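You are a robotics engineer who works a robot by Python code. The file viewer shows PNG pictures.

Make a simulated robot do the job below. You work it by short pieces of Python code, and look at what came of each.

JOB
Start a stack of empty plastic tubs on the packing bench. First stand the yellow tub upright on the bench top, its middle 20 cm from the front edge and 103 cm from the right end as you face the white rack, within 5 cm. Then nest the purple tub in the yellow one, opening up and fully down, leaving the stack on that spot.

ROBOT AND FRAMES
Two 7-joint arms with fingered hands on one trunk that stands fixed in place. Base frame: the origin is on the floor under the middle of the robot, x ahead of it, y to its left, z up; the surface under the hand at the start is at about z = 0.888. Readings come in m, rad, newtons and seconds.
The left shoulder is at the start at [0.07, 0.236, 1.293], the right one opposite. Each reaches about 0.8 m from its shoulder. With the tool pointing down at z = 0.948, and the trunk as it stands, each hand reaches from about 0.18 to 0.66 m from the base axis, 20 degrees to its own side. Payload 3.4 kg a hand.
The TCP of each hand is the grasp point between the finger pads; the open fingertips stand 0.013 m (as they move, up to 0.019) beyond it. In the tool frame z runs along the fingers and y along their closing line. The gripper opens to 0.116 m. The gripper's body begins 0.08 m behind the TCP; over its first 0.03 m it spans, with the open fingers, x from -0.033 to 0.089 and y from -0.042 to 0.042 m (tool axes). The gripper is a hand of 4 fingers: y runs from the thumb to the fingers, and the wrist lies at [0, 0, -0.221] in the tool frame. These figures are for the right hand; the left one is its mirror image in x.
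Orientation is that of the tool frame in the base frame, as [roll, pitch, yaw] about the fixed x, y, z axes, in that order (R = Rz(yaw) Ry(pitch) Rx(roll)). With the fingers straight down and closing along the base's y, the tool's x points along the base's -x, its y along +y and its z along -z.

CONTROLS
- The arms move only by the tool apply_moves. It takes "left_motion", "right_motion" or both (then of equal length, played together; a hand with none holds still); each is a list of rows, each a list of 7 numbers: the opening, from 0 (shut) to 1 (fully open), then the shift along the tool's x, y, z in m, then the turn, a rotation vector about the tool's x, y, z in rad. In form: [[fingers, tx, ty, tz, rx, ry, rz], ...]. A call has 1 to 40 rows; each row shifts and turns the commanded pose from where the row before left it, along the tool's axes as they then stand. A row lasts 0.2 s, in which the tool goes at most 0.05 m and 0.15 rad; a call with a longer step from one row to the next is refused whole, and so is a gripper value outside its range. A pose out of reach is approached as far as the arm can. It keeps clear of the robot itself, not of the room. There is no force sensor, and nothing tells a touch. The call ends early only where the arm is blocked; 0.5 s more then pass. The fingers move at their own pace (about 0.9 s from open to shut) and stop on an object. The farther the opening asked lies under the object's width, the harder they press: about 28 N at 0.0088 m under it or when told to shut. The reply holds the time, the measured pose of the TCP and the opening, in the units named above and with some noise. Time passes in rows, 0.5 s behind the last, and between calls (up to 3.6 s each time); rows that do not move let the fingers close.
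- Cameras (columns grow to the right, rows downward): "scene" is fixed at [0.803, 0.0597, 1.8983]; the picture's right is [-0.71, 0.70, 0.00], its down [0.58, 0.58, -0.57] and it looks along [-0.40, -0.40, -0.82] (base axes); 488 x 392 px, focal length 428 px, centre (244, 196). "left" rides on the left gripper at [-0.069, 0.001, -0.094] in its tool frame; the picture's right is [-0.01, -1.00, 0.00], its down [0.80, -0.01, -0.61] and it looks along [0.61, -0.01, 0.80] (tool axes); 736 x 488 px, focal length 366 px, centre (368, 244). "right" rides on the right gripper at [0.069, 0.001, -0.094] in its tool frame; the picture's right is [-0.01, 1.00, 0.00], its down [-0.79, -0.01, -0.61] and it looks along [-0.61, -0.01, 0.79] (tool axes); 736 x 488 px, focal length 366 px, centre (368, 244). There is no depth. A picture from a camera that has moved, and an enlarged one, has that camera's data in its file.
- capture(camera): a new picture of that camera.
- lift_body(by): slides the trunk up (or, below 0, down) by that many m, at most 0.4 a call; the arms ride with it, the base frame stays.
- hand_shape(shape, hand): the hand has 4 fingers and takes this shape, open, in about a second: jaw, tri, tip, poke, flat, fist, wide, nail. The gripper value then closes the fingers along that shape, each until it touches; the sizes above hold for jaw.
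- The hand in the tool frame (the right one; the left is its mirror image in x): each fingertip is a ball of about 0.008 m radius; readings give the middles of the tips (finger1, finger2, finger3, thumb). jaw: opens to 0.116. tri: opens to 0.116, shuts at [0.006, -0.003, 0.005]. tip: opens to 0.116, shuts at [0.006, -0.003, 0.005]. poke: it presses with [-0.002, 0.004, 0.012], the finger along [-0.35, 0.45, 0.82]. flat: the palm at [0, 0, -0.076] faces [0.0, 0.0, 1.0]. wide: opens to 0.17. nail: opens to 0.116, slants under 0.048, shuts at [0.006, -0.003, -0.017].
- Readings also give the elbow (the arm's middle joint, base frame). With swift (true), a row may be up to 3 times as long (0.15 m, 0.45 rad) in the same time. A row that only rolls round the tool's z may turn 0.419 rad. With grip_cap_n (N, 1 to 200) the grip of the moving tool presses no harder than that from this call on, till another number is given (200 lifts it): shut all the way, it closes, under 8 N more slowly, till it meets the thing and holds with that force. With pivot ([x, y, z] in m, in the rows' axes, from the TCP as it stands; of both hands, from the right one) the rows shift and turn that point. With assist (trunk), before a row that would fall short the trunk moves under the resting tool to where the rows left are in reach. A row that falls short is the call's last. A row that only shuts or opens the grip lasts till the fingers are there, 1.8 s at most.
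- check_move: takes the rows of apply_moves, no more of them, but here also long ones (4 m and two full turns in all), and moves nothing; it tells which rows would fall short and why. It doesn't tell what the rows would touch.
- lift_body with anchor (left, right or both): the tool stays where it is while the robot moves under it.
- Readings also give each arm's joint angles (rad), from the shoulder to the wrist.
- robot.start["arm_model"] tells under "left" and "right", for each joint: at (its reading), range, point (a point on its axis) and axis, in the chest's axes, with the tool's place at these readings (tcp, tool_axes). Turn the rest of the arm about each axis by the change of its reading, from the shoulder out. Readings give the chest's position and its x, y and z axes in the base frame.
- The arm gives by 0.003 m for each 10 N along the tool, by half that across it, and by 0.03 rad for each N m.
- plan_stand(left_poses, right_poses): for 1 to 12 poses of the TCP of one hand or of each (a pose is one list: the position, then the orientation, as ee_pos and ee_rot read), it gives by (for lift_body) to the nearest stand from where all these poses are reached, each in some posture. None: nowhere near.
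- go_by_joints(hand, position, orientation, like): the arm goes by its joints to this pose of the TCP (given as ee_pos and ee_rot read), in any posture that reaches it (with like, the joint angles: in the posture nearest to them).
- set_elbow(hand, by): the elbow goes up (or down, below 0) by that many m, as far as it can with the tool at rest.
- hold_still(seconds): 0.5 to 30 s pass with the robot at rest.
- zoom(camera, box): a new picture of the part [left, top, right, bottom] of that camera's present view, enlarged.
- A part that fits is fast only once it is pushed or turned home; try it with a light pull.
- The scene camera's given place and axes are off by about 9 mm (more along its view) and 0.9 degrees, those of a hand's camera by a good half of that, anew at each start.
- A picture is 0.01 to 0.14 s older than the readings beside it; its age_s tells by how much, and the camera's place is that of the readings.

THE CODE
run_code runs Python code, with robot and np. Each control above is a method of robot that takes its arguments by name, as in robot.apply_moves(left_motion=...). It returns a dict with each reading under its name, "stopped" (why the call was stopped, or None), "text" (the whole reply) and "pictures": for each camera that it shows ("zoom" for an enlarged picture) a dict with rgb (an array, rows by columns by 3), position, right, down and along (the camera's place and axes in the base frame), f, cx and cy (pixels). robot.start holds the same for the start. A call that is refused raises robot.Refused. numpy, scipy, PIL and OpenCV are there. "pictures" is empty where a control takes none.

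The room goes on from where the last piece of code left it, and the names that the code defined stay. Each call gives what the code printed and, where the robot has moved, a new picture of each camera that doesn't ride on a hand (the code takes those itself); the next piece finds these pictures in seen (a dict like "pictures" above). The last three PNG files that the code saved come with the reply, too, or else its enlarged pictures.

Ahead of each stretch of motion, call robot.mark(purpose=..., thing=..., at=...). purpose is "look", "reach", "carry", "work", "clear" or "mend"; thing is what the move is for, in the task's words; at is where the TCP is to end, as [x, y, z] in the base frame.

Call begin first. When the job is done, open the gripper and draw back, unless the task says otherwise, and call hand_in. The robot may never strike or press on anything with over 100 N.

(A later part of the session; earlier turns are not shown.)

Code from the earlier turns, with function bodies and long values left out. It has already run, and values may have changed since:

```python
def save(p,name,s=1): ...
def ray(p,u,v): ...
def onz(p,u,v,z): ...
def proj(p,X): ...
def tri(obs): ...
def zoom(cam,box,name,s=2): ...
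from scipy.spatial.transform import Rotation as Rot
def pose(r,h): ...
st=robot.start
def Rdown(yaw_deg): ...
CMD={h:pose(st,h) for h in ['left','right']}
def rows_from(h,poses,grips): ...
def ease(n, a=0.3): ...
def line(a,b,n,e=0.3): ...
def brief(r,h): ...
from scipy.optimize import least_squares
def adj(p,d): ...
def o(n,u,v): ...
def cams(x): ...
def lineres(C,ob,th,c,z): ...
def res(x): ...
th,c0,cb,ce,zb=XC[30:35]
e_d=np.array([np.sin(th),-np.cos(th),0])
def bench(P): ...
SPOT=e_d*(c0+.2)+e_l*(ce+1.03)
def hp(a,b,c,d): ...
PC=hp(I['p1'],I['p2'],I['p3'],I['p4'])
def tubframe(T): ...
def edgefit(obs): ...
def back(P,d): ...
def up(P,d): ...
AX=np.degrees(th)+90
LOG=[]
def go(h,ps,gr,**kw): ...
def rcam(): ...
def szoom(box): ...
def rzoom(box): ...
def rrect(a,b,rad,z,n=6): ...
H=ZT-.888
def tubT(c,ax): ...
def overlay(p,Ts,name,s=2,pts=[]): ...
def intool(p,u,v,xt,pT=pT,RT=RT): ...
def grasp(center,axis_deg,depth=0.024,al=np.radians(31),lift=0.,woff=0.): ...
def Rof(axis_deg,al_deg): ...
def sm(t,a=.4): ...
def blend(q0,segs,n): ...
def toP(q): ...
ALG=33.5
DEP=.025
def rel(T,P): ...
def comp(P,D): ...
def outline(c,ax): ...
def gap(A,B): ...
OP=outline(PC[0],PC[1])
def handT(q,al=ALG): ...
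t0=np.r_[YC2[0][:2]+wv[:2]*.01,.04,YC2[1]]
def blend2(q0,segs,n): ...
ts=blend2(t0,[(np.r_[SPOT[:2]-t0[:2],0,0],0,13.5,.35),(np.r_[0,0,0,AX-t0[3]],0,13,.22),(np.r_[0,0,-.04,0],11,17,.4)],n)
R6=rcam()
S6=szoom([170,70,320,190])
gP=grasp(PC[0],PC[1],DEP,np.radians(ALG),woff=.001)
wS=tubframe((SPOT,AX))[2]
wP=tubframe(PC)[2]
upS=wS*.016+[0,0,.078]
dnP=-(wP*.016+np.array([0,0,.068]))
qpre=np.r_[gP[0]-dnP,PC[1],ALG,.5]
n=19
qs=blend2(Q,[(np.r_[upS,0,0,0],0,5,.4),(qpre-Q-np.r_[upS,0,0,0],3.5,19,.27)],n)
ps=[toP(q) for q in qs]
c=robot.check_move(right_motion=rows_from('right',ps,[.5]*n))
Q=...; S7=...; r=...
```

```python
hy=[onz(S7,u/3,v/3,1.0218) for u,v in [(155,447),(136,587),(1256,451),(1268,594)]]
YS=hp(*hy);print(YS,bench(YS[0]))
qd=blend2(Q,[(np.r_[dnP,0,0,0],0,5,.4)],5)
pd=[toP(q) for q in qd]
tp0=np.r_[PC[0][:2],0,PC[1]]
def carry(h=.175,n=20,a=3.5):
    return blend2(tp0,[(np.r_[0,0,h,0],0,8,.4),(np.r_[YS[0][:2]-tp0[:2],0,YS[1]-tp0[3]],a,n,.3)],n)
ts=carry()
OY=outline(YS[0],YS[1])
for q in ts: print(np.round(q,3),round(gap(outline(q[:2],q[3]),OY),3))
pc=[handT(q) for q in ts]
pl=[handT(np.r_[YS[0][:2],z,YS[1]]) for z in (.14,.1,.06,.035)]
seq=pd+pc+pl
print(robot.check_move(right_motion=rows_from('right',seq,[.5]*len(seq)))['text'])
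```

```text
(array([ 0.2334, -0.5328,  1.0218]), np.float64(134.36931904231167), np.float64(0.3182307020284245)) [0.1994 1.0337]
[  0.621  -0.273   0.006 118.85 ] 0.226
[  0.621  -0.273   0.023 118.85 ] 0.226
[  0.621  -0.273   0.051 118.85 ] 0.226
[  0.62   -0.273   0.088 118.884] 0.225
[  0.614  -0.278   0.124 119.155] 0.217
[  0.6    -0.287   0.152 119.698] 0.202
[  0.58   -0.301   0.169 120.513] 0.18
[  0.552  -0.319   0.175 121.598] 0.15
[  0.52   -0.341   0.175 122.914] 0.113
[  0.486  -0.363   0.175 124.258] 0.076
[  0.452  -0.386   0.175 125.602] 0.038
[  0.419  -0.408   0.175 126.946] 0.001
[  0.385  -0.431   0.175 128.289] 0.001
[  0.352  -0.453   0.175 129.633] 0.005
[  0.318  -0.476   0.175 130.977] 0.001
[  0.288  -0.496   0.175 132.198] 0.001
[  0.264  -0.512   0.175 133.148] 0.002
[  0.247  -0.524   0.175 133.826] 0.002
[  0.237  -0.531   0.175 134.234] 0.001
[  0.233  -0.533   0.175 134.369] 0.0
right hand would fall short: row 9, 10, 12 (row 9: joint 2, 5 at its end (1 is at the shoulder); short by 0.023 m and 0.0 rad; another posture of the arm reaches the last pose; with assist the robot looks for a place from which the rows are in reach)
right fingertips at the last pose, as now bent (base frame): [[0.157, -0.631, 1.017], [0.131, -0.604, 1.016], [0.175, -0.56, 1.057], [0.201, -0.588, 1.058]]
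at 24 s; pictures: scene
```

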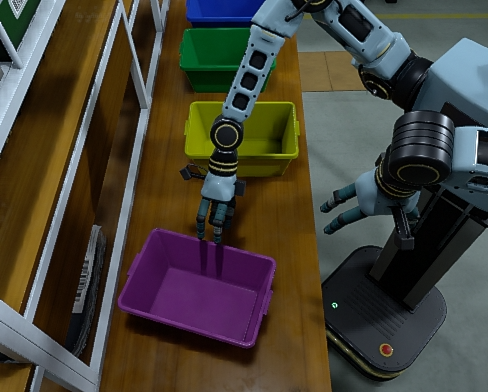

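```python
am=st['arm_model']['right']
def fk(q):
    Rm=np.eye(3);t=np.zeros(3);pts=[]
    for i in range(7):
        a=np.array(am['axis'][i]);a=a/np.linalg.norm(a);p=np.array(am['point'][i])
        pts.append(Rm@p+t)
        Ri=Rot.from_rotvec(a*(q[i]-am['at'][i])).as_matrix()
        t=Rm@(p-Ri@p)+t;Rm=Rm@Ri
    return Rm@np.array(am['tcp'])+t,Rm@np.array(am['tool_axes']).T,pts
ch=np.array(r['chest position']);print(fk(r['right_joint angles'])[0]+ch,r['right_ee_pos'])
for tr in (.14,.12,.10):
  for a in (1,3):
    ts=blend2(tp0,[(np.r_[0,0,.175-tr,0],0,5,.4),(np.r_[YS[0][:2]-tp0[:2],0,YS[1]-tp0[3]],a,17,.3)],17)
    pc=[handT(q) for q in ts]
    pl=[handT(np.r_[YS[0][:2],z-tr,YS[1]]) for z in (.16,.13,.1,.07,.05,.033)]
    seq=pd+pc+pl
    print(tr,a,robot.check_move(right_motion=rows_from('right',seq,[.5]*len(seq)))['text'].split('\n')[0])
```

```text
[ 0.521  -0.3221  1.079 ] [0.522, -0.3233, 1.0733]
0.14 1 every row is in reach
0.14 3 every row is in reach
0.12 1 every row is in reach
0.12 3 every row is in reach
0.1 1 every row is in reach
0.1 3 every row is in reach
at 24 s; pictures: scene
```

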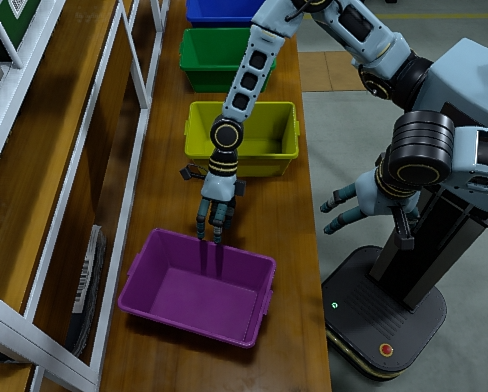

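```python
ERR=np.array([-.0016,.0028,0.])
qd=blend2(Q,[(np.r_[dnP-ERR,0,0,0],0,5,.4)],5)
robot.mark(purpose='reach',thing='purple tub',at=list(map(float,gP[0])))
r=go('right',[toP(q) for q in qd],[.5]*5);Q=qd[-1]
print(np.array(r['right_ee_pos'])-gP[0])
R9=rcam();overlay(R9,[tubT(*PC[:2])],'r9.png',2)
S9=szoom([110,200,290,360]);overlay(S9,[tubT(*PC[:2])],'s9.png',3)
```

```text
right t 25.3 stop None [0.5377, -0.32, 1.006] [-2.556, 0.005, -1.066] w 0.0575 q [-0.757, 2.487, -0.023, 1.829, -2.649, -0.15, 1.588] elb [0.2394, -0.4026, 1.4324] chest [0.0037, -0.0025, 1.294]
err [-0.0017  0.0016  0.0008] [ 0.0009 -0.0049  0.0017] tips [[0.0194, 0.0372, 0.0039], [-0.0189, 0.036, 0.0045], [-0.0189, -0.038, 0.0055], [0.0199, -0.0375, 0.0042]]
[-0.0001 -0.0012  0.0008]
at 25 s; pictures: scene, r9.png, s9.png
```

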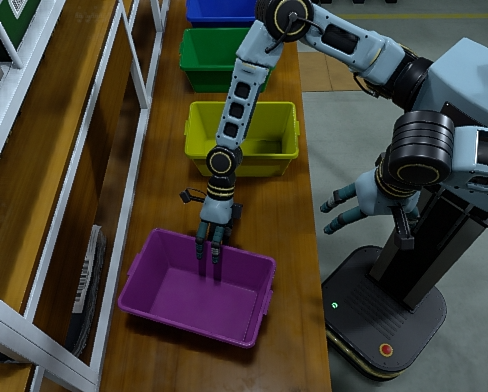

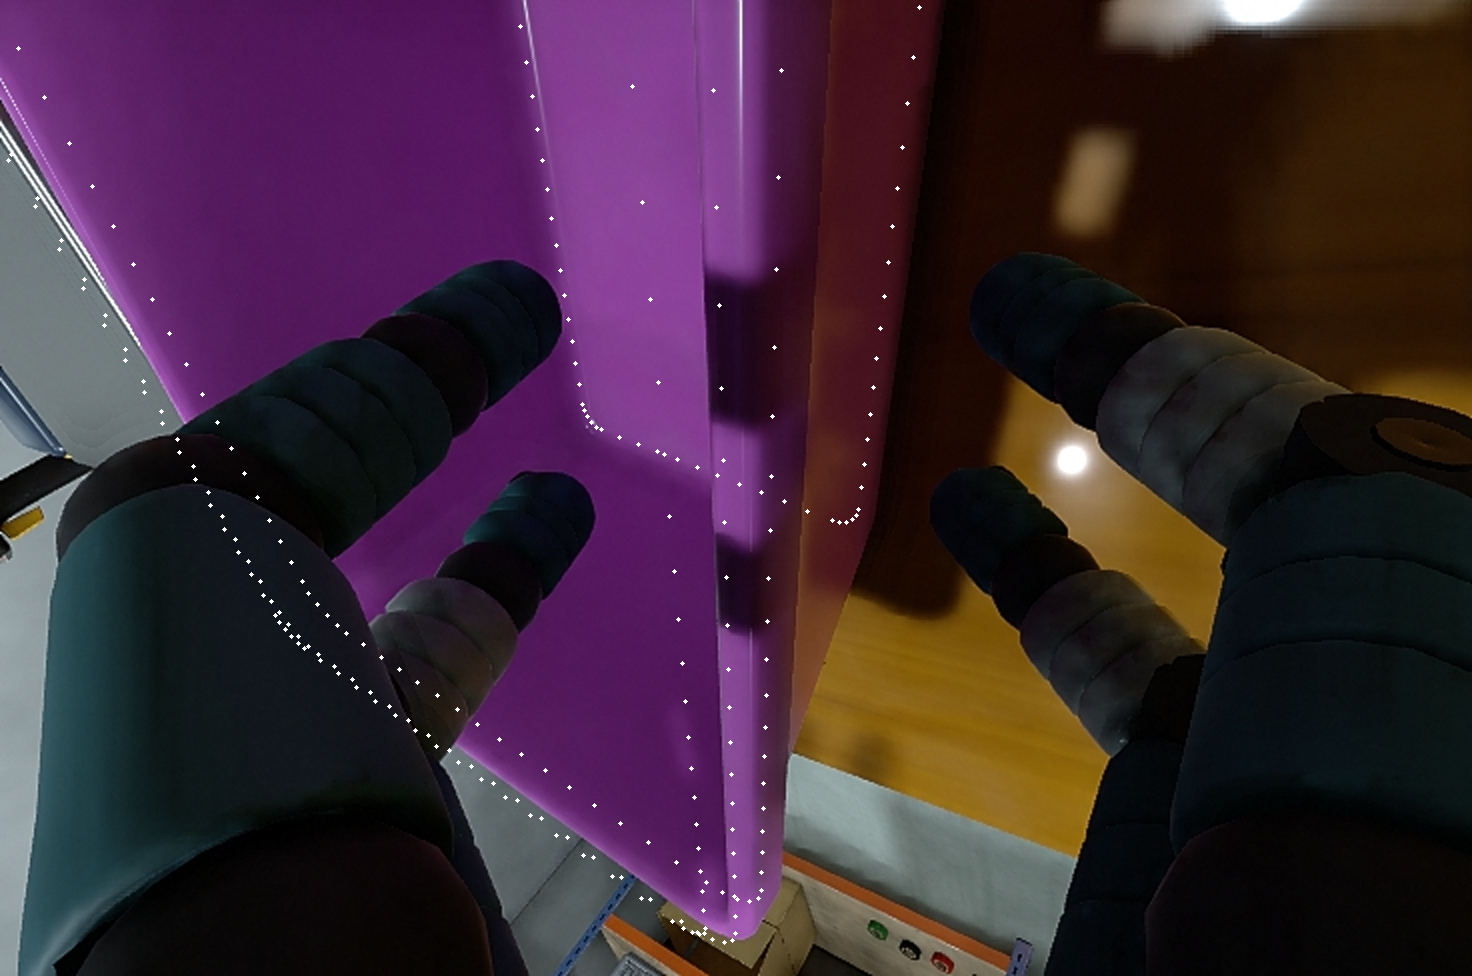

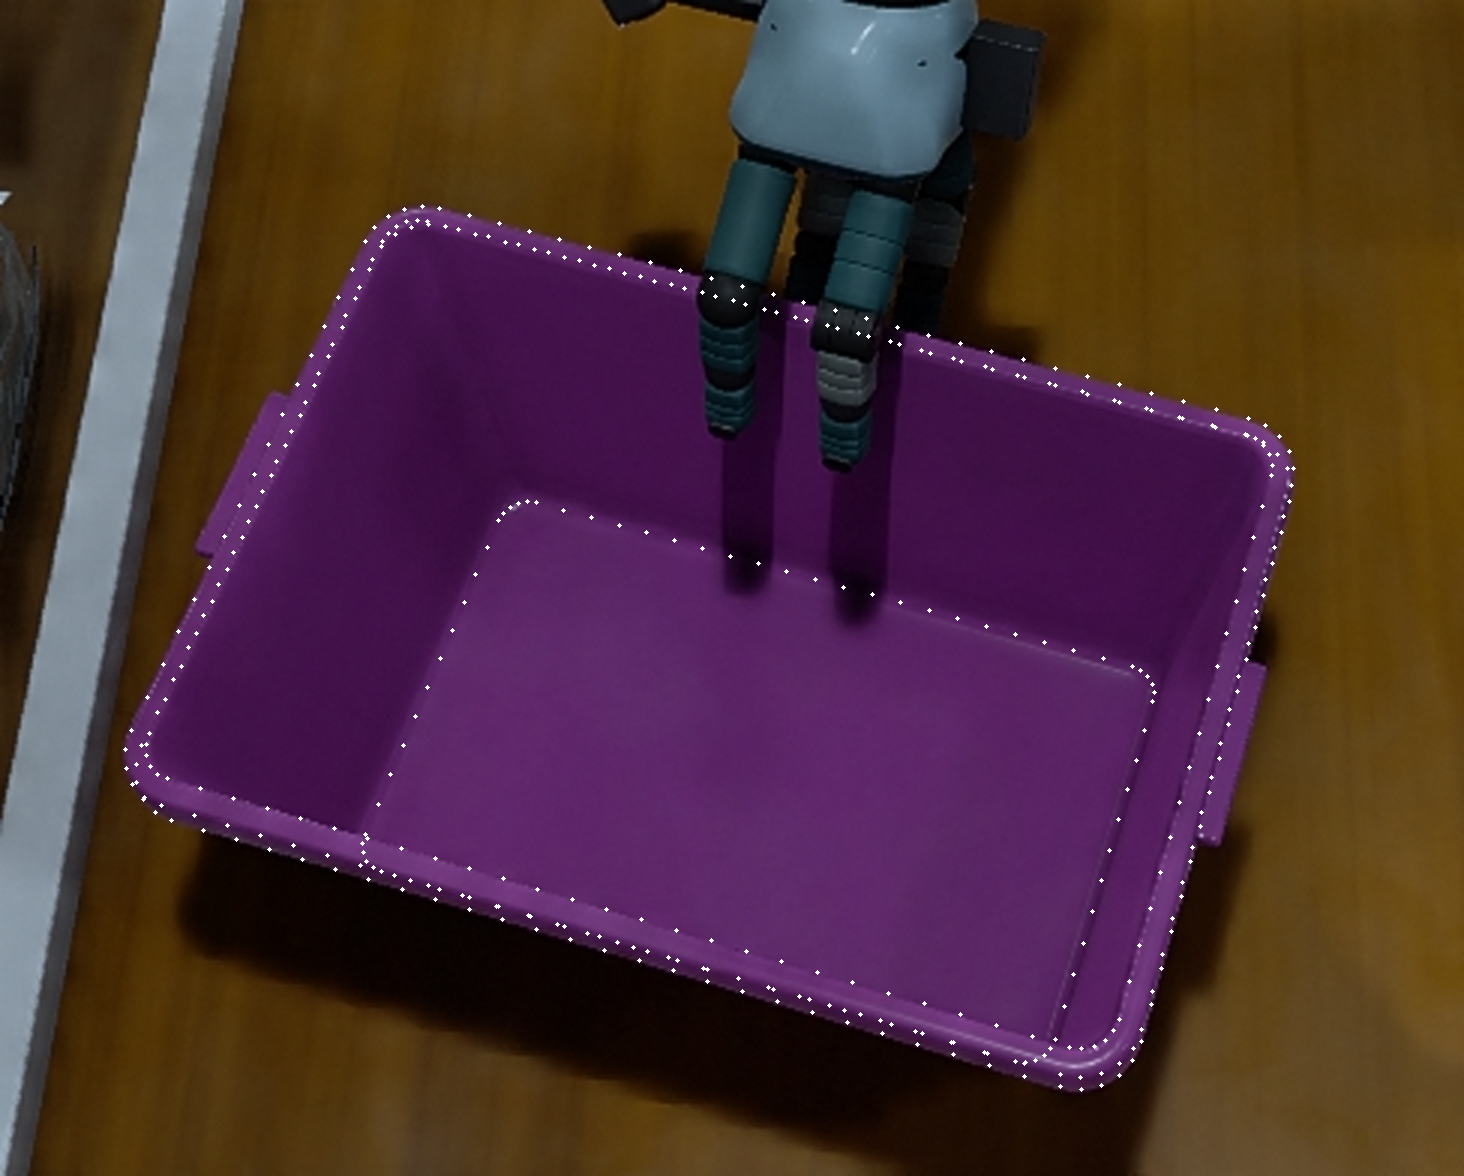

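```python
robot.mark(purpose='reach',thing='purple tub',at=list(map(float,gP[0])))
r=go('right',[CMD['right']],[0.]);Q[5]=0
rg=r
assert 0.0005<r['right_gripper_width']<0.008 or True
DP0=rel(tubT(*PC[:2]),pose(r,'right'))
fin=handT(np.r_[YS[0][:2],.035,YS[1]])
print(r['trunk travel left (down, up)'])
if r['right_gripper_width']<0.006:
    robot.mark(purpose='carry',thing='purple tub',at=list(map(float,fin[0])))
    r=robot.lift_body(by=.13);brief(r,'right');print(r['right_fingertips'],r['left_ee_pos'],r['trunk travel left (down, up)']);LOG.append(r)
Tn=comp(pose(r,'right'),DP0)
R10=rcam();overlay(R10,[Tn],'r10.png',2)
S10=szoom([90,180,290,360]);overlay(S10,[Tn],'s10.png',3)
```

```text
right t 28.9 stop None [0.5387, -0.3195, 1.0063] [-2.559, 0.006, -1.065] w 0.0016 q [-0.761, 2.494, -0.024, 1.827, -2.648, -0.154, 1.593] elb [0.2415, -0.4036, 1.4323] chest [0.0041, -0.0026, 1.294]
err [-0.0007  0.0021  0.0011] [-0.0021 -0.0063  0.0014] tips [[0.0187, 0.0054, 0.0042], [-0.0188, 0.0056, 0.0033], [-0.0191, -0.0057, 0.0044], [0.0189, -0.007, 0.0042]]
[-0.8, 0.14]
right t 31.0 stop None [0.5384, -0.3202, 1.1368] [-2.558, 0.0, -1.063] w 0.0014 q [-0.757, 2.512, -0.038, 1.833, -2.515, -0.155, 1.471] elb [0.2434, -0.4001, 1.5638] chest [0.0036, -0.0027, 1.4239]
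[[0.0187, 0.0054, 0.0042], [-0.0188, 0.0056, 0.0033], [-0.0191, -0.0057, 0.0044], [0.0189, -0.007, 0.0042]] [0.4067, -0.0582, 1.4299] [-0.93, 0.01]
at 31 s; pictures: scene, r10.png, s10.png
```

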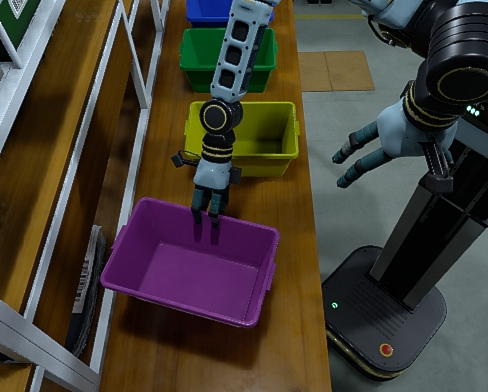

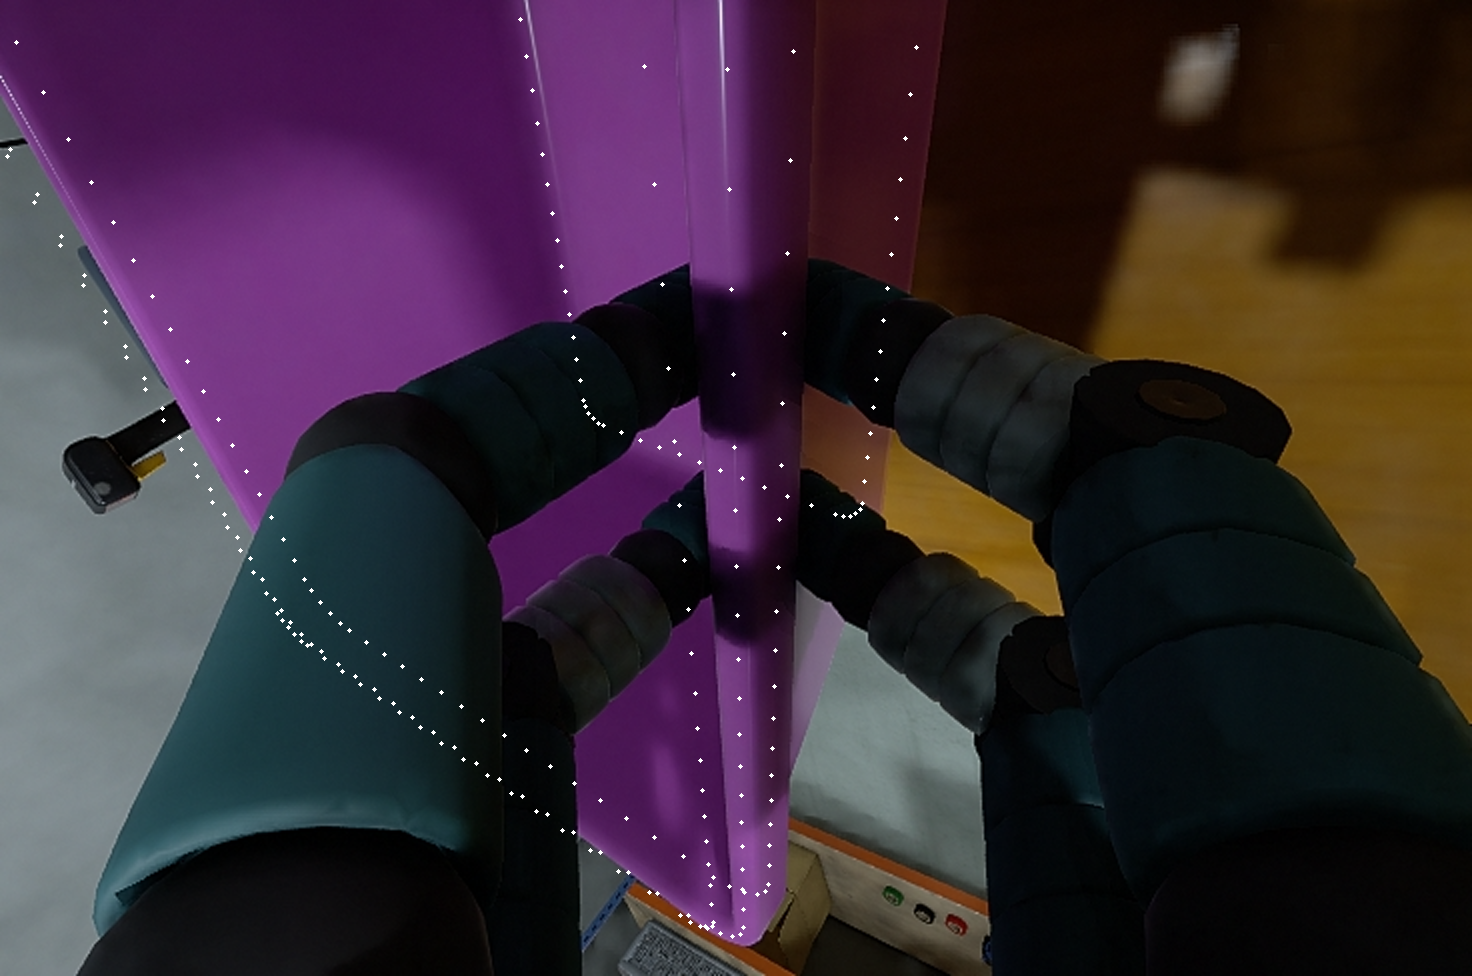

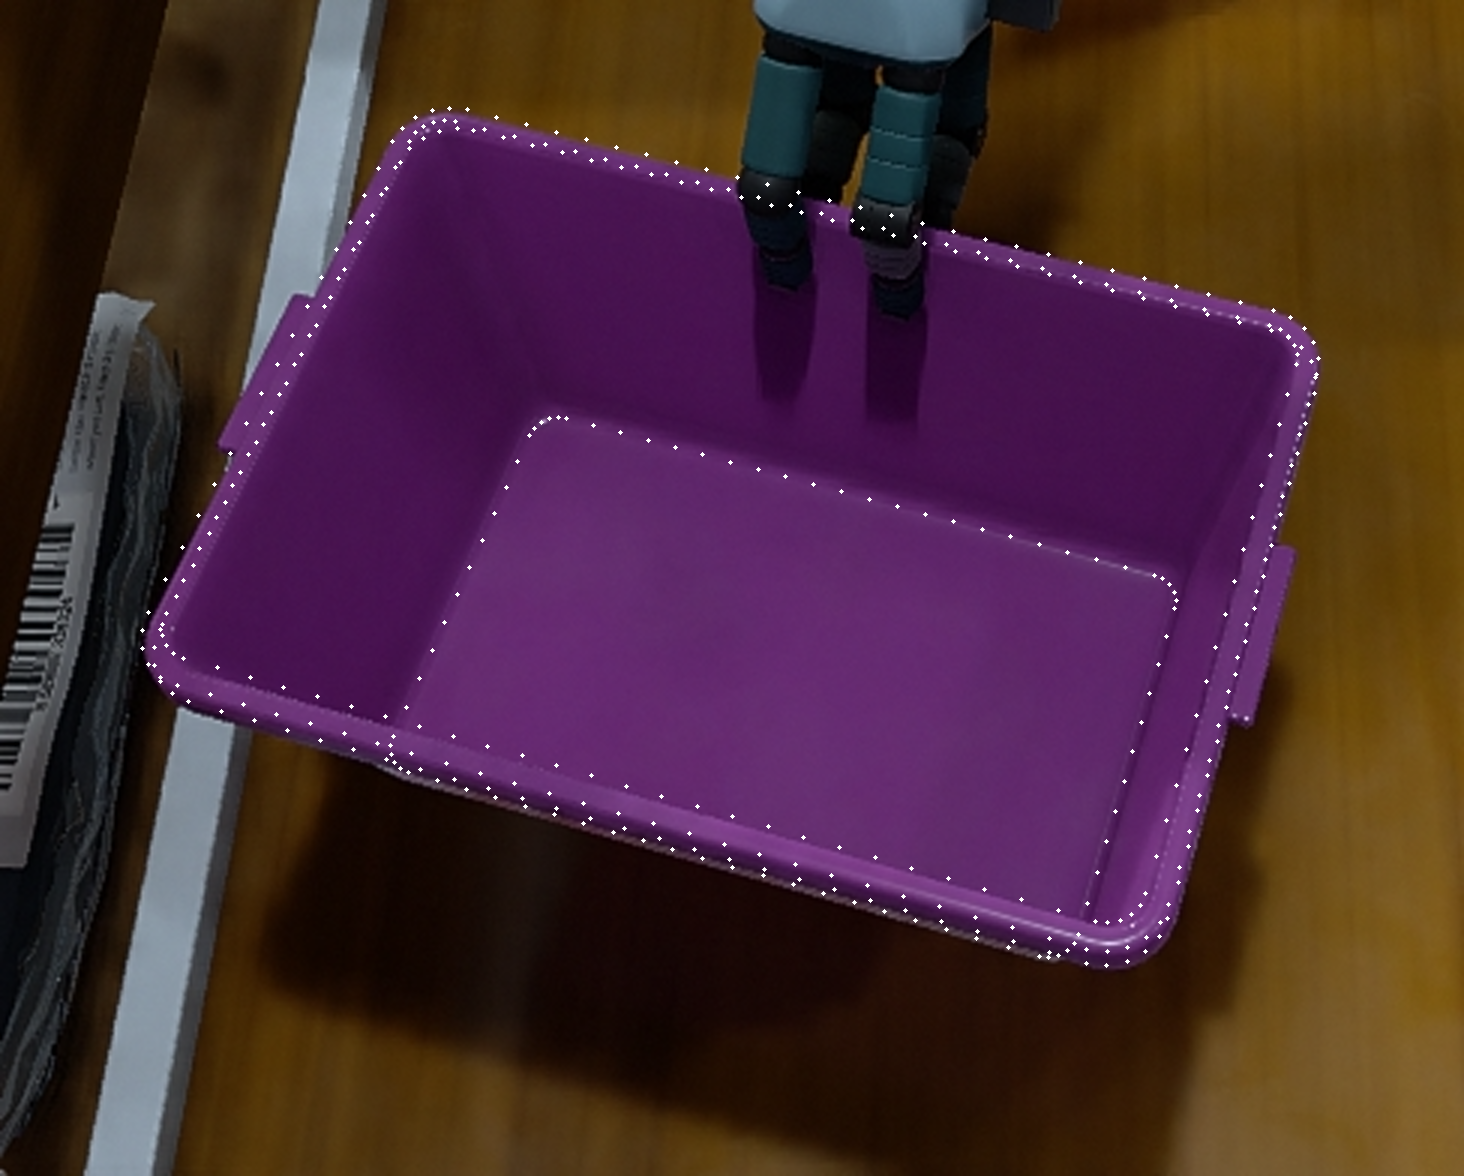

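```python
for h in CMD: CMD[h]=(CMD[h][0]+[0,0,.13],CMD[h][1])
def handT2(q):
    P=grasp(q[:2],q[3],DEP,np.radians(q[4]),lift=q[2],woff=.001);return P[0]-ERR,P[1]
tp1=np.r_[PC[0][:2],.13,PC[1],ALG]
print(handT2(tp1)[0]-CMD['right'][0])
n=18
ts=blend2(tp1,[(np.r_[0,0,.043,0,0],0,6,.4),(np.r_[YS[0][:2]-tp1[:2],0,YS[1]-tp1[3],1.5],0,17,.3),(np.r_[0,0,-.018,0,0],14.5,18,.4)],n)
for q in ts: print(np.round(q,3),round(gap(outline(q[:2],q[3]),OY),3))
ps=[handT2(q) for q in ts]
r=go('right',ps,[0]*n);TQ=ts[-1]
Tn=comp(pose(r,'right'),DP0);print(Tn[0],Rot.from_matrix(Tn[1]).as_euler('xyz',degrees=True))
R11=rcam();overlay(R11,[Tn],'r11.png',2)
S11=szoom([160,30,330,190]);overlay(S11,[Tn,tubT(*YS[:2])],'s11.png',3)
```

```text
[ 0. -0.  0.]
[  0.618  -0.275   0.132 118.978  33.512] 0.222
[  0.608  -0.281   0.14  119.361  33.549] 0.212
[  0.592  -0.292   0.152 120.001  33.611] 0.194
[  0.57   -0.307   0.163 120.896  33.698] 0.169
[  0.541  -0.326   0.171 122.046  33.809] 0.137
[  0.509  -0.348   0.173 123.349  33.935] 0.101
[  0.476  -0.37    0.173 124.653  34.061] 0.065
[  0.444  -0.392   0.173 125.958  34.187] 0.028
[  0.411  -0.414   0.173 127.262  34.313] 0.003
[  0.378  -0.436   0.173 128.566  34.439] 0.004
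[  0.346  -0.457   0.173 129.87   34.565] 0.002
[  0.313  -0.479   0.173 131.173  34.691] 0.001
[  0.285  -0.499   0.173 132.324  34.802] 0.002
[  0.262  -0.514   0.173 133.219  34.889] 0.001
[  0.246  -0.524   0.172 133.858  34.951] 0.003
[  0.237  -0.531   0.166 134.241  34.988] 0.001
[  0.233  -0.533   0.158 134.369  35.   ] 0.0
[  0.233  -0.533   0.155 134.369  35.   ] 0.0
right t 35.8 stop None [0.1646, -0.6006, 1.1598] [-2.529, 0.002, -0.798] w 0.0013 q [-0.199, 2.208, -1.517, 1.527, -2.524, -1.225, 0.414] elb [0.0998, -0.4772, 1.5606] chest [0.0035, -0.0023, 1.4246]
err [-0.0023  0.0017 -0.0003] [ 0.0017 -0.0007  0.0025] tips [[0.0193, 0.0053, 0.0029], [-0.0188, 0.0051, 0.0029], [-0.0187, -0.0069, 0.0057], [0.0189, -0.007, 0.0042]]
[ 0.2347 -0.5317  1.0444] [ -1.7194   0.2251 134.1376]
at 36 s; pictures: scene, r11.png, s11.png
```

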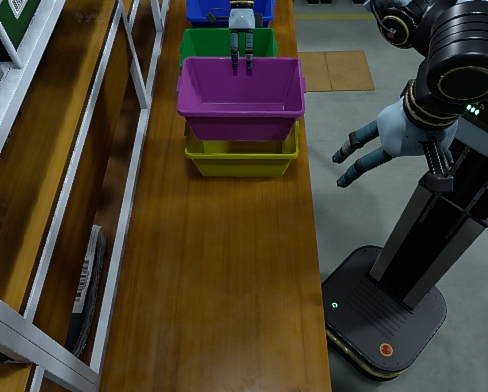

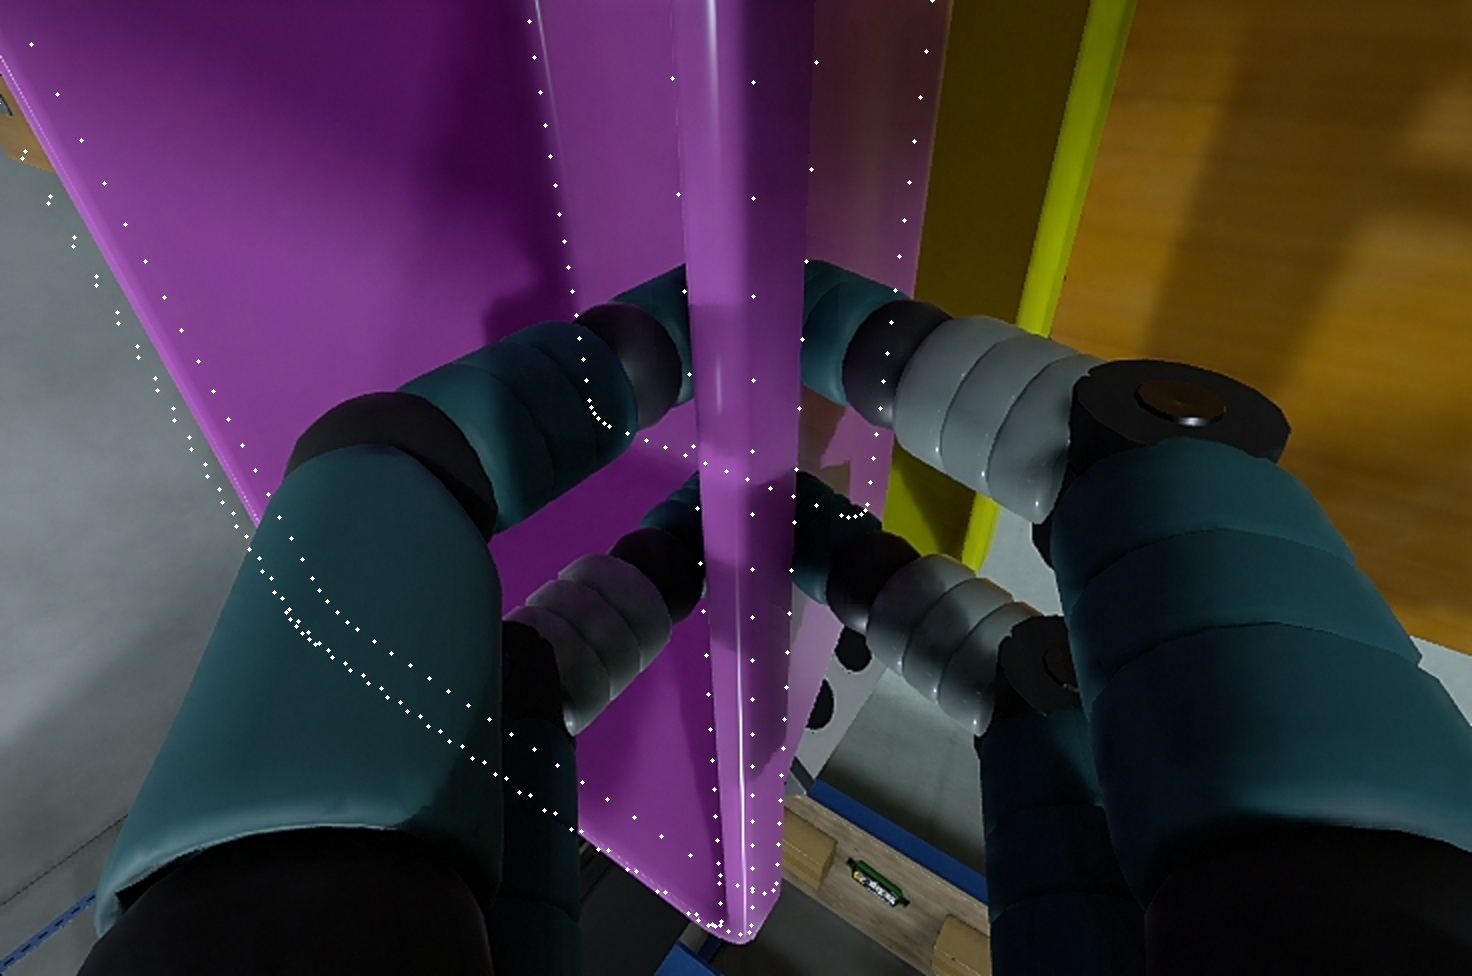

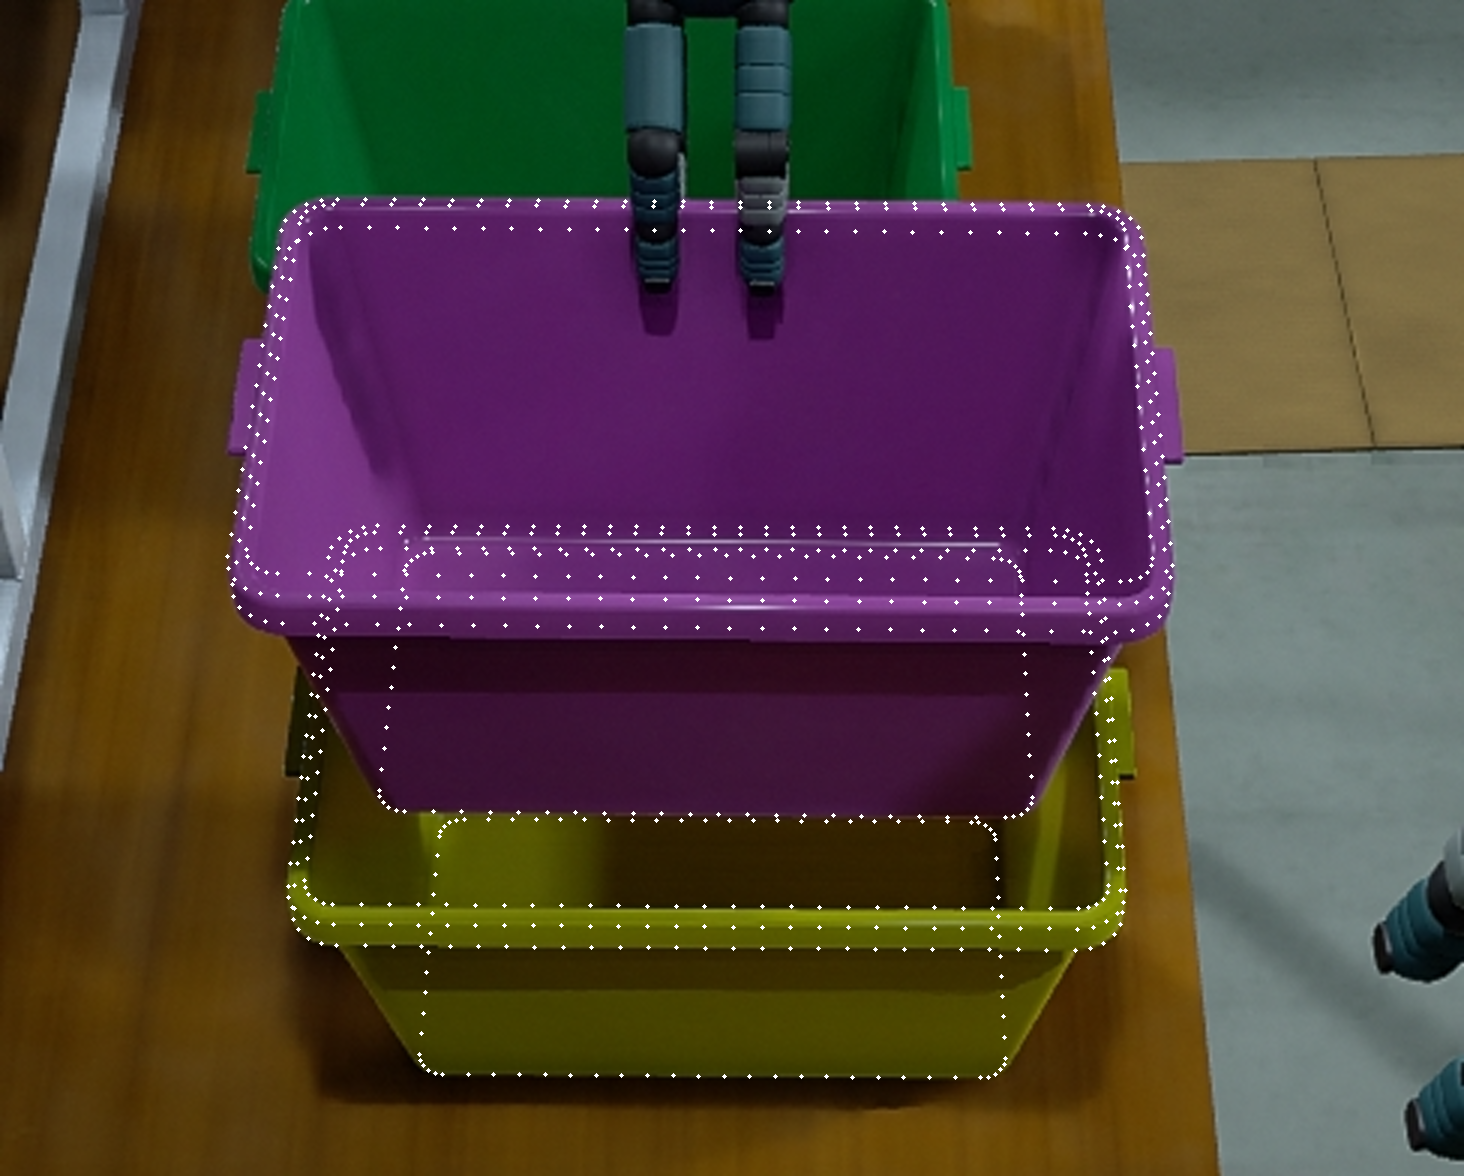

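```python
def fit_tub(obs_pts,obs_lines,T0):
    def mk(x): return T0[0]+x[:3],T0[1]@Rot.from_rotvec(x[3:]).as_matrix()
    def f(x):
        t,Rm=mk(x);r=[]
        for cam,X,u,v in obs_pts: r+=list(proj(cam,t+Rm@np.array(X))-[u,v])
        for cam,X,e,u,v in obs_lines:
            a=proj(cam,t+Rm@(np.array(X)-.02*np.array(e)));b=proj(cam,t+Rm@(np.array(X)+.02*np.array(e)));d=(b-a)/np.linalg.norm(b-a)
            r.append(d[0]*(v-a[1])-d[1]*(u-a[0]))
        return np.r_[r,x[:3]/.02,x[3:]/.1]
    s=least_squares(f,np.zeros(6));return mk(s.x),np.round(s.fun[:-6],1)
hz=1.0218-.888
# tub frame: x toward the front edge, y toward the right end
def scene_fit(cam,hd,top,lip,bot,T0):
    pts=[(cam,X,u/3,v/3) for X,(u,v) in zip([(-.159,.0275,hz),(-.159,-.0275,hz),(.159,.0275,hz),(.159,-.0275,hz)],hd)]
    ln=[(cam,(0,.1021,H-.0027),(1,0,0),u/3,v/3) for u,v in top]+[(cam,(0,-.1025,H-.015),(1,0,0),u/3,v/3) for u,v in lip]+[(cam,(0,-.068,0),(1,0,0),u/3,v/3) for u,v in bot]
    return fit_tub(pts,ln,T0)
TY,e=scene_fit(S7,[(155,447),(136,587),(1256,451),(1268,594)],[(300,261),(1120,264)],[(250,818),(1150,824)],[(700,991),(1050,992)],tubT(*YS[:2]))
print('yellow',TY[0],Rot.from_matrix(TY[1]).as_euler('xyz',degrees=True),e)
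TP,e=scene_fit(S11,[(243,339),(228,451),(1172,348),(1183,459)],[(360,195),(1070,202)],[(320,635),(1100,644)],[(440,813),(980,817)],Tn)
print('purple',TP[0],Rot.from_matrix(TP[1]).as_euler('xyz',degrees=True),e)
d=rel(TP,TY);print('rel',d[0],Rot.from_matrix(d[1]).as_euler('xyz',degrees=True),'rim',d[0]+d[1]@[0,0,H])
overlay(R11,[TP,TY],'r11b.png',2)
```

```text
yellow [ 0.2331 -0.5333  0.8879] [  0.0793   0.0679 134.4428] [-0.  -0.5  0.4  0.1 -0.  -0.2 -0.3 -0.4 -0.  -0.1 -0.3 -0.1 -0.  -0.5]
purple [ 0.2337 -0.5339  1.044 ] [  0.1423   0.8082 134.7665] [ 0.1 -0.1 -0.1 -0.5 -0.1 -0.2  0.1 -0.2 -0.3 -0.2 -0.5 -0.   0.3 -0.1]
rel [-0.001   0.0002  0.156 ] [0.0626 0.7407 0.3227] rim [0.0007 0.     0.294 ]
at 36 s; pictures: r11b.png
```

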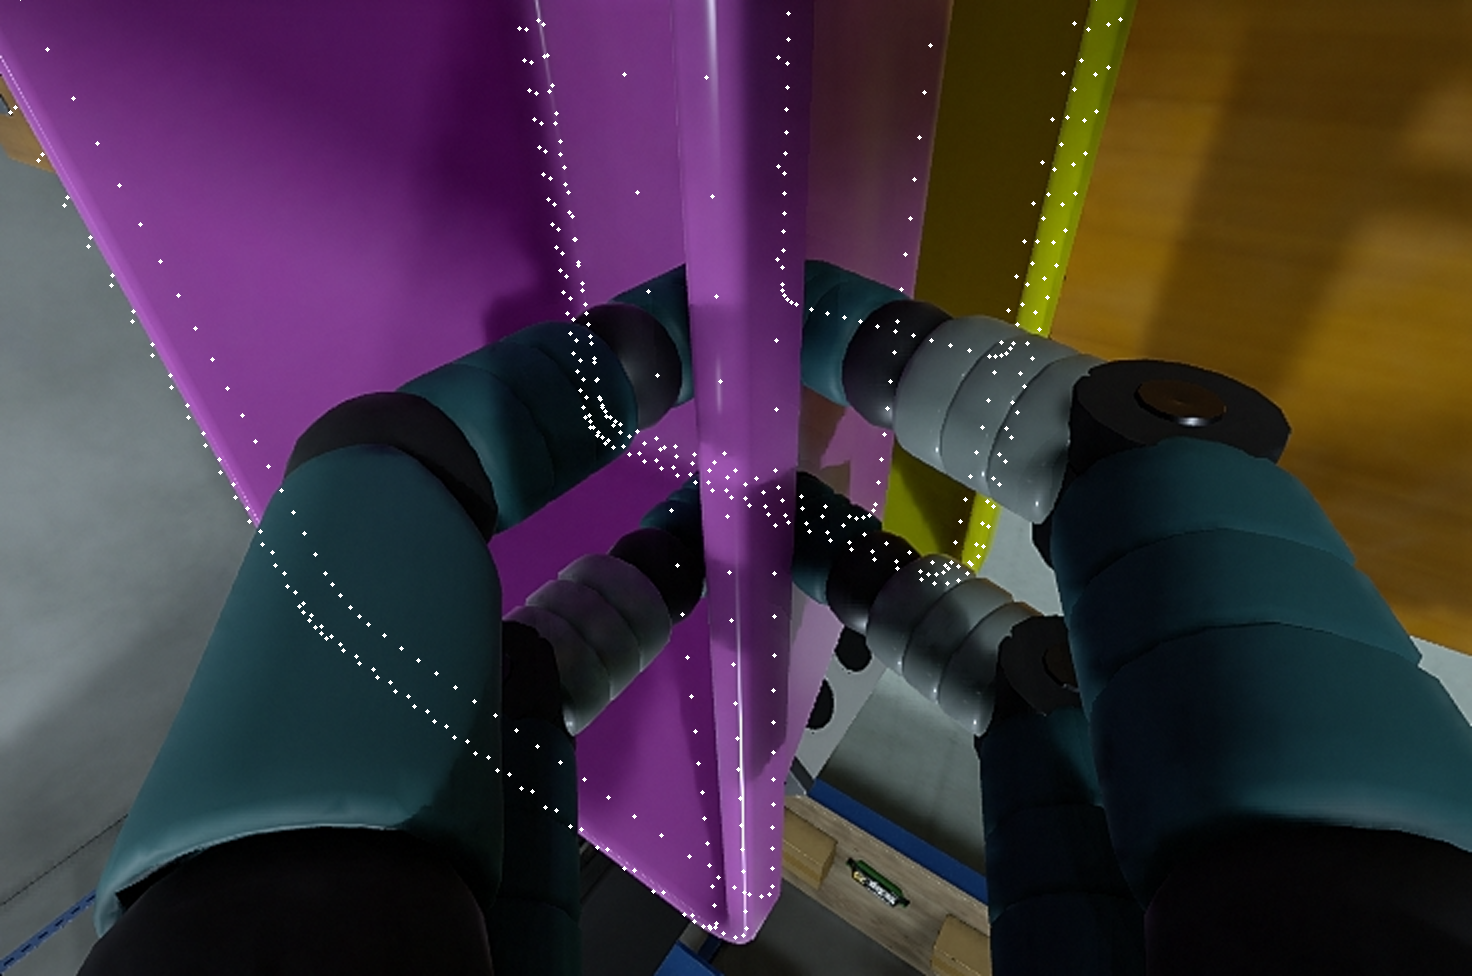

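```python
n=9
ts=blend2(TQ,[(np.r_[0,0,.041-TQ[2],0,0],0,9,.4)],n)
ps=[handT2(q) for q in ts]
robot.mark(purpose='carry',thing='purple tub',at=list(map(float,ps[-1][0])))
DP1=rel(TP,pose(r,'right'))
r=go('right',ps,[0]*n);TQ=ts[-1]
Tn=comp(pose(r,'right'),DP1);print(Tn[0],Rot.from_matrix(Tn[1]).as_euler('xyz',degrees=True))
R12=rcam();save(R12,'r12.png',2)
S12=szoom([170,70,320,190]);overlay(S12,[Tn,TY],'s12.png',3)
```

```text
right t 38.0 stop None [0.1652, -0.6004, 1.047] [-2.529, 0.002, -0.798] w 0.0015 q [-0.236, 1.871, -1.419, 1.326, -2.538, -1.079, 0.382] elb [0.0891, -0.5041, 1.4748] chest [0.0034, -0.0024, 1.4246]
err [-0.0017  0.0019  0.0009] [ 0.0017 -0.0007  0.0025] tips [[0.0193, 0.0053, 0.0029], [-0.0188, 0.0051, 0.0029], [-0.0187, -0.0069, 0.0057], [0.0189, -0.007, 0.0042]]
[ 0.2343 -0.5337  0.9312] [  0.1423   0.8082 134.7665]
at 38 s; pictures: scene, r12.png, s12.png
```

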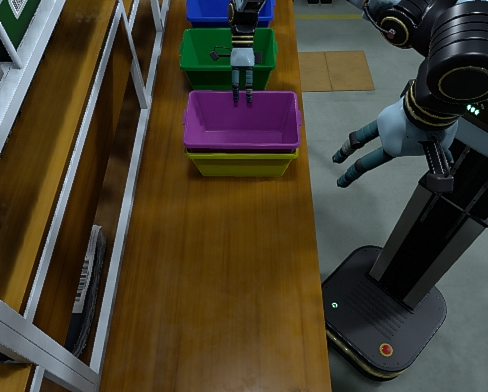

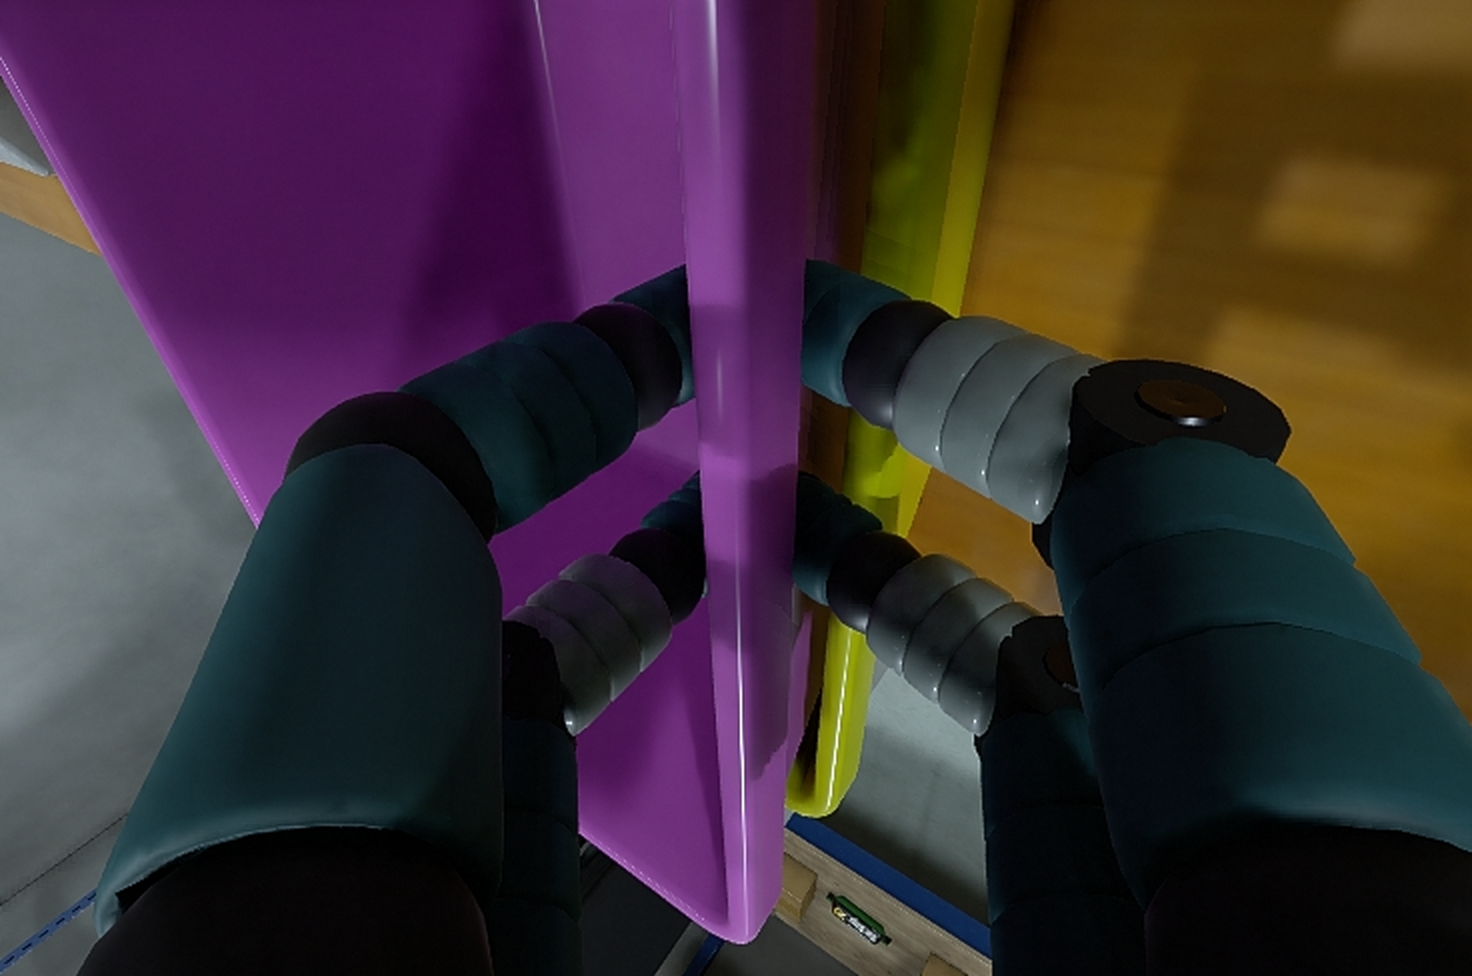

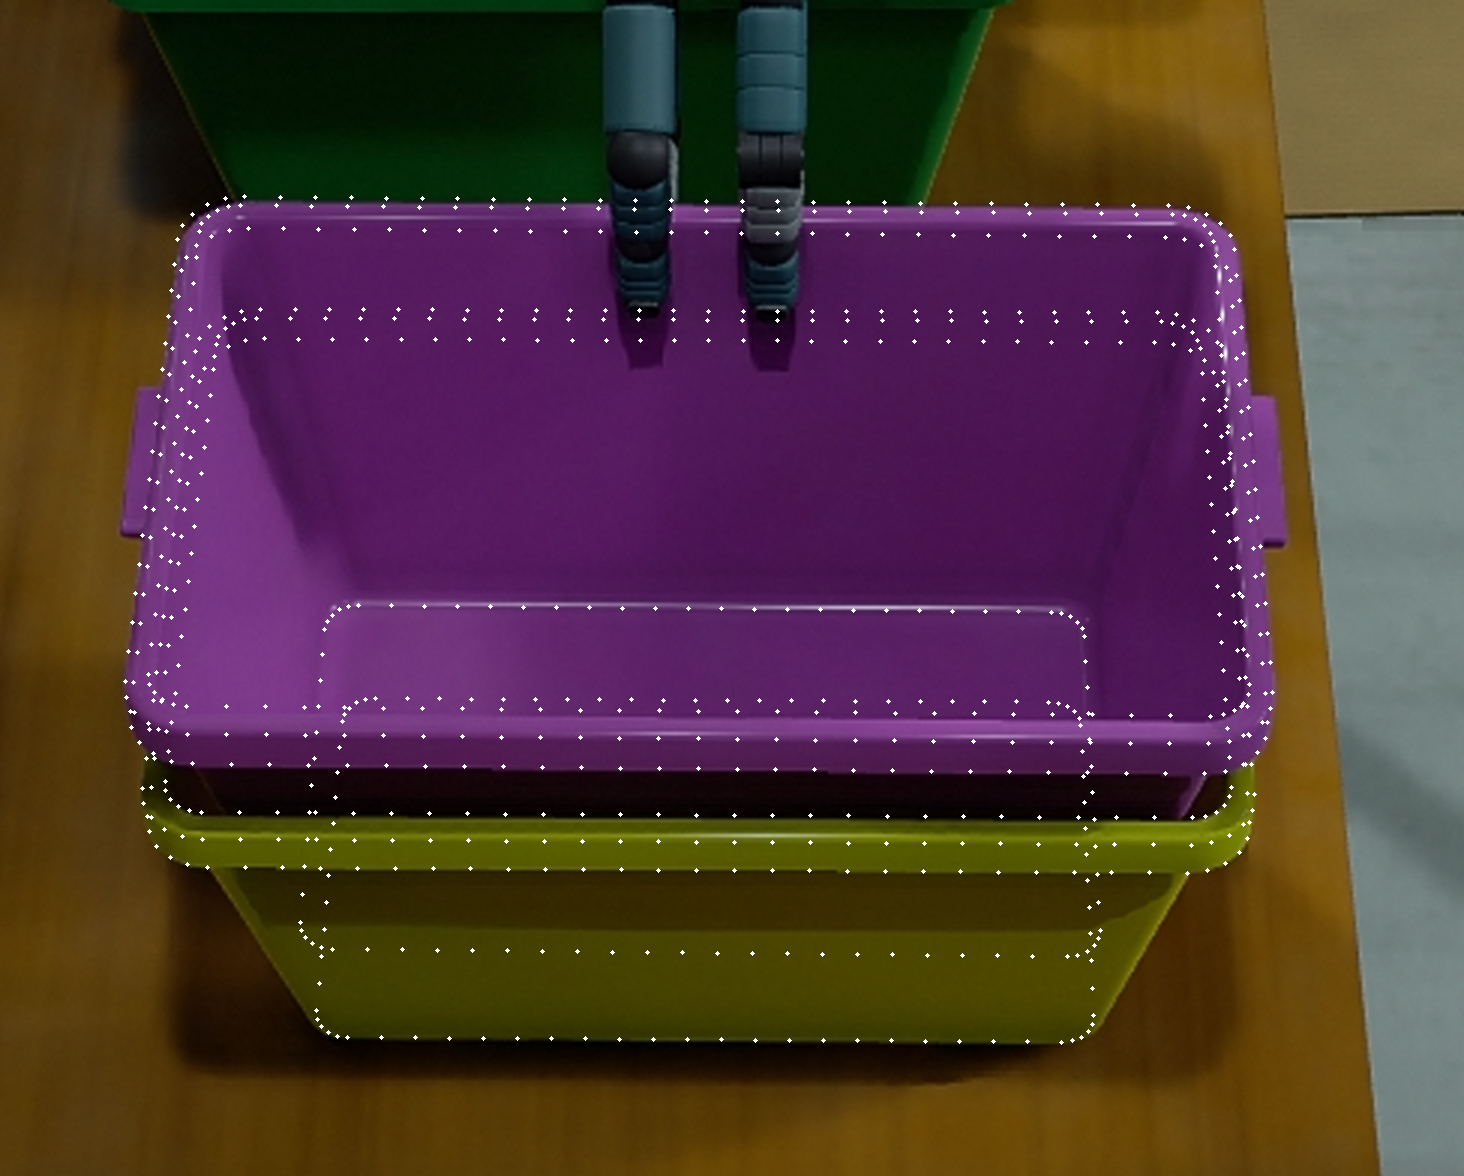

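```python
wY=tubframe(YS)[2]
P_=CMD['right']
ps=[(P_[0]+wY*a+[0,0,b],P_[1]) for a,b in [(.002,.003),(.005,.009),(.007,.014)]]
robot.mark(purpose='clear',thing='purple tub',at=list(map(float,ps[-1][0])))
r=go('right',ps,[.45]*3)
R13=rcam();save(R13,'r13.png',2)
S13=szoom([175,80,315,190]);save(S13,'s13.png',3)
zoom('scene',[180,130,240,180],'s13b',3)
```

```text
right t 39.2 stop None [0.1614, -0.6053, 1.0613] [-2.529, 0.003, -0.798] w 0.0553 q [-0.239, 1.902, -1.44, 1.33, -2.527, -1.115, 0.38] elb [0.0905, -0.5033, 1.4827] chest [0.0033, -0.0018, 1.4246]
err [-0.0005  0.0019  0.0012] [ 0.0017 -0.0015  0.003 ] tips [[0.0191, 0.0395, 0.0027], [-0.0186, 0.0406, 0.0041], [-0.0191, -0.0351, 0.0034], [0.0188, -0.034, 0.0052]]
at 39 s; pictures: scene, r13.png, s13.png, s13b.png
```

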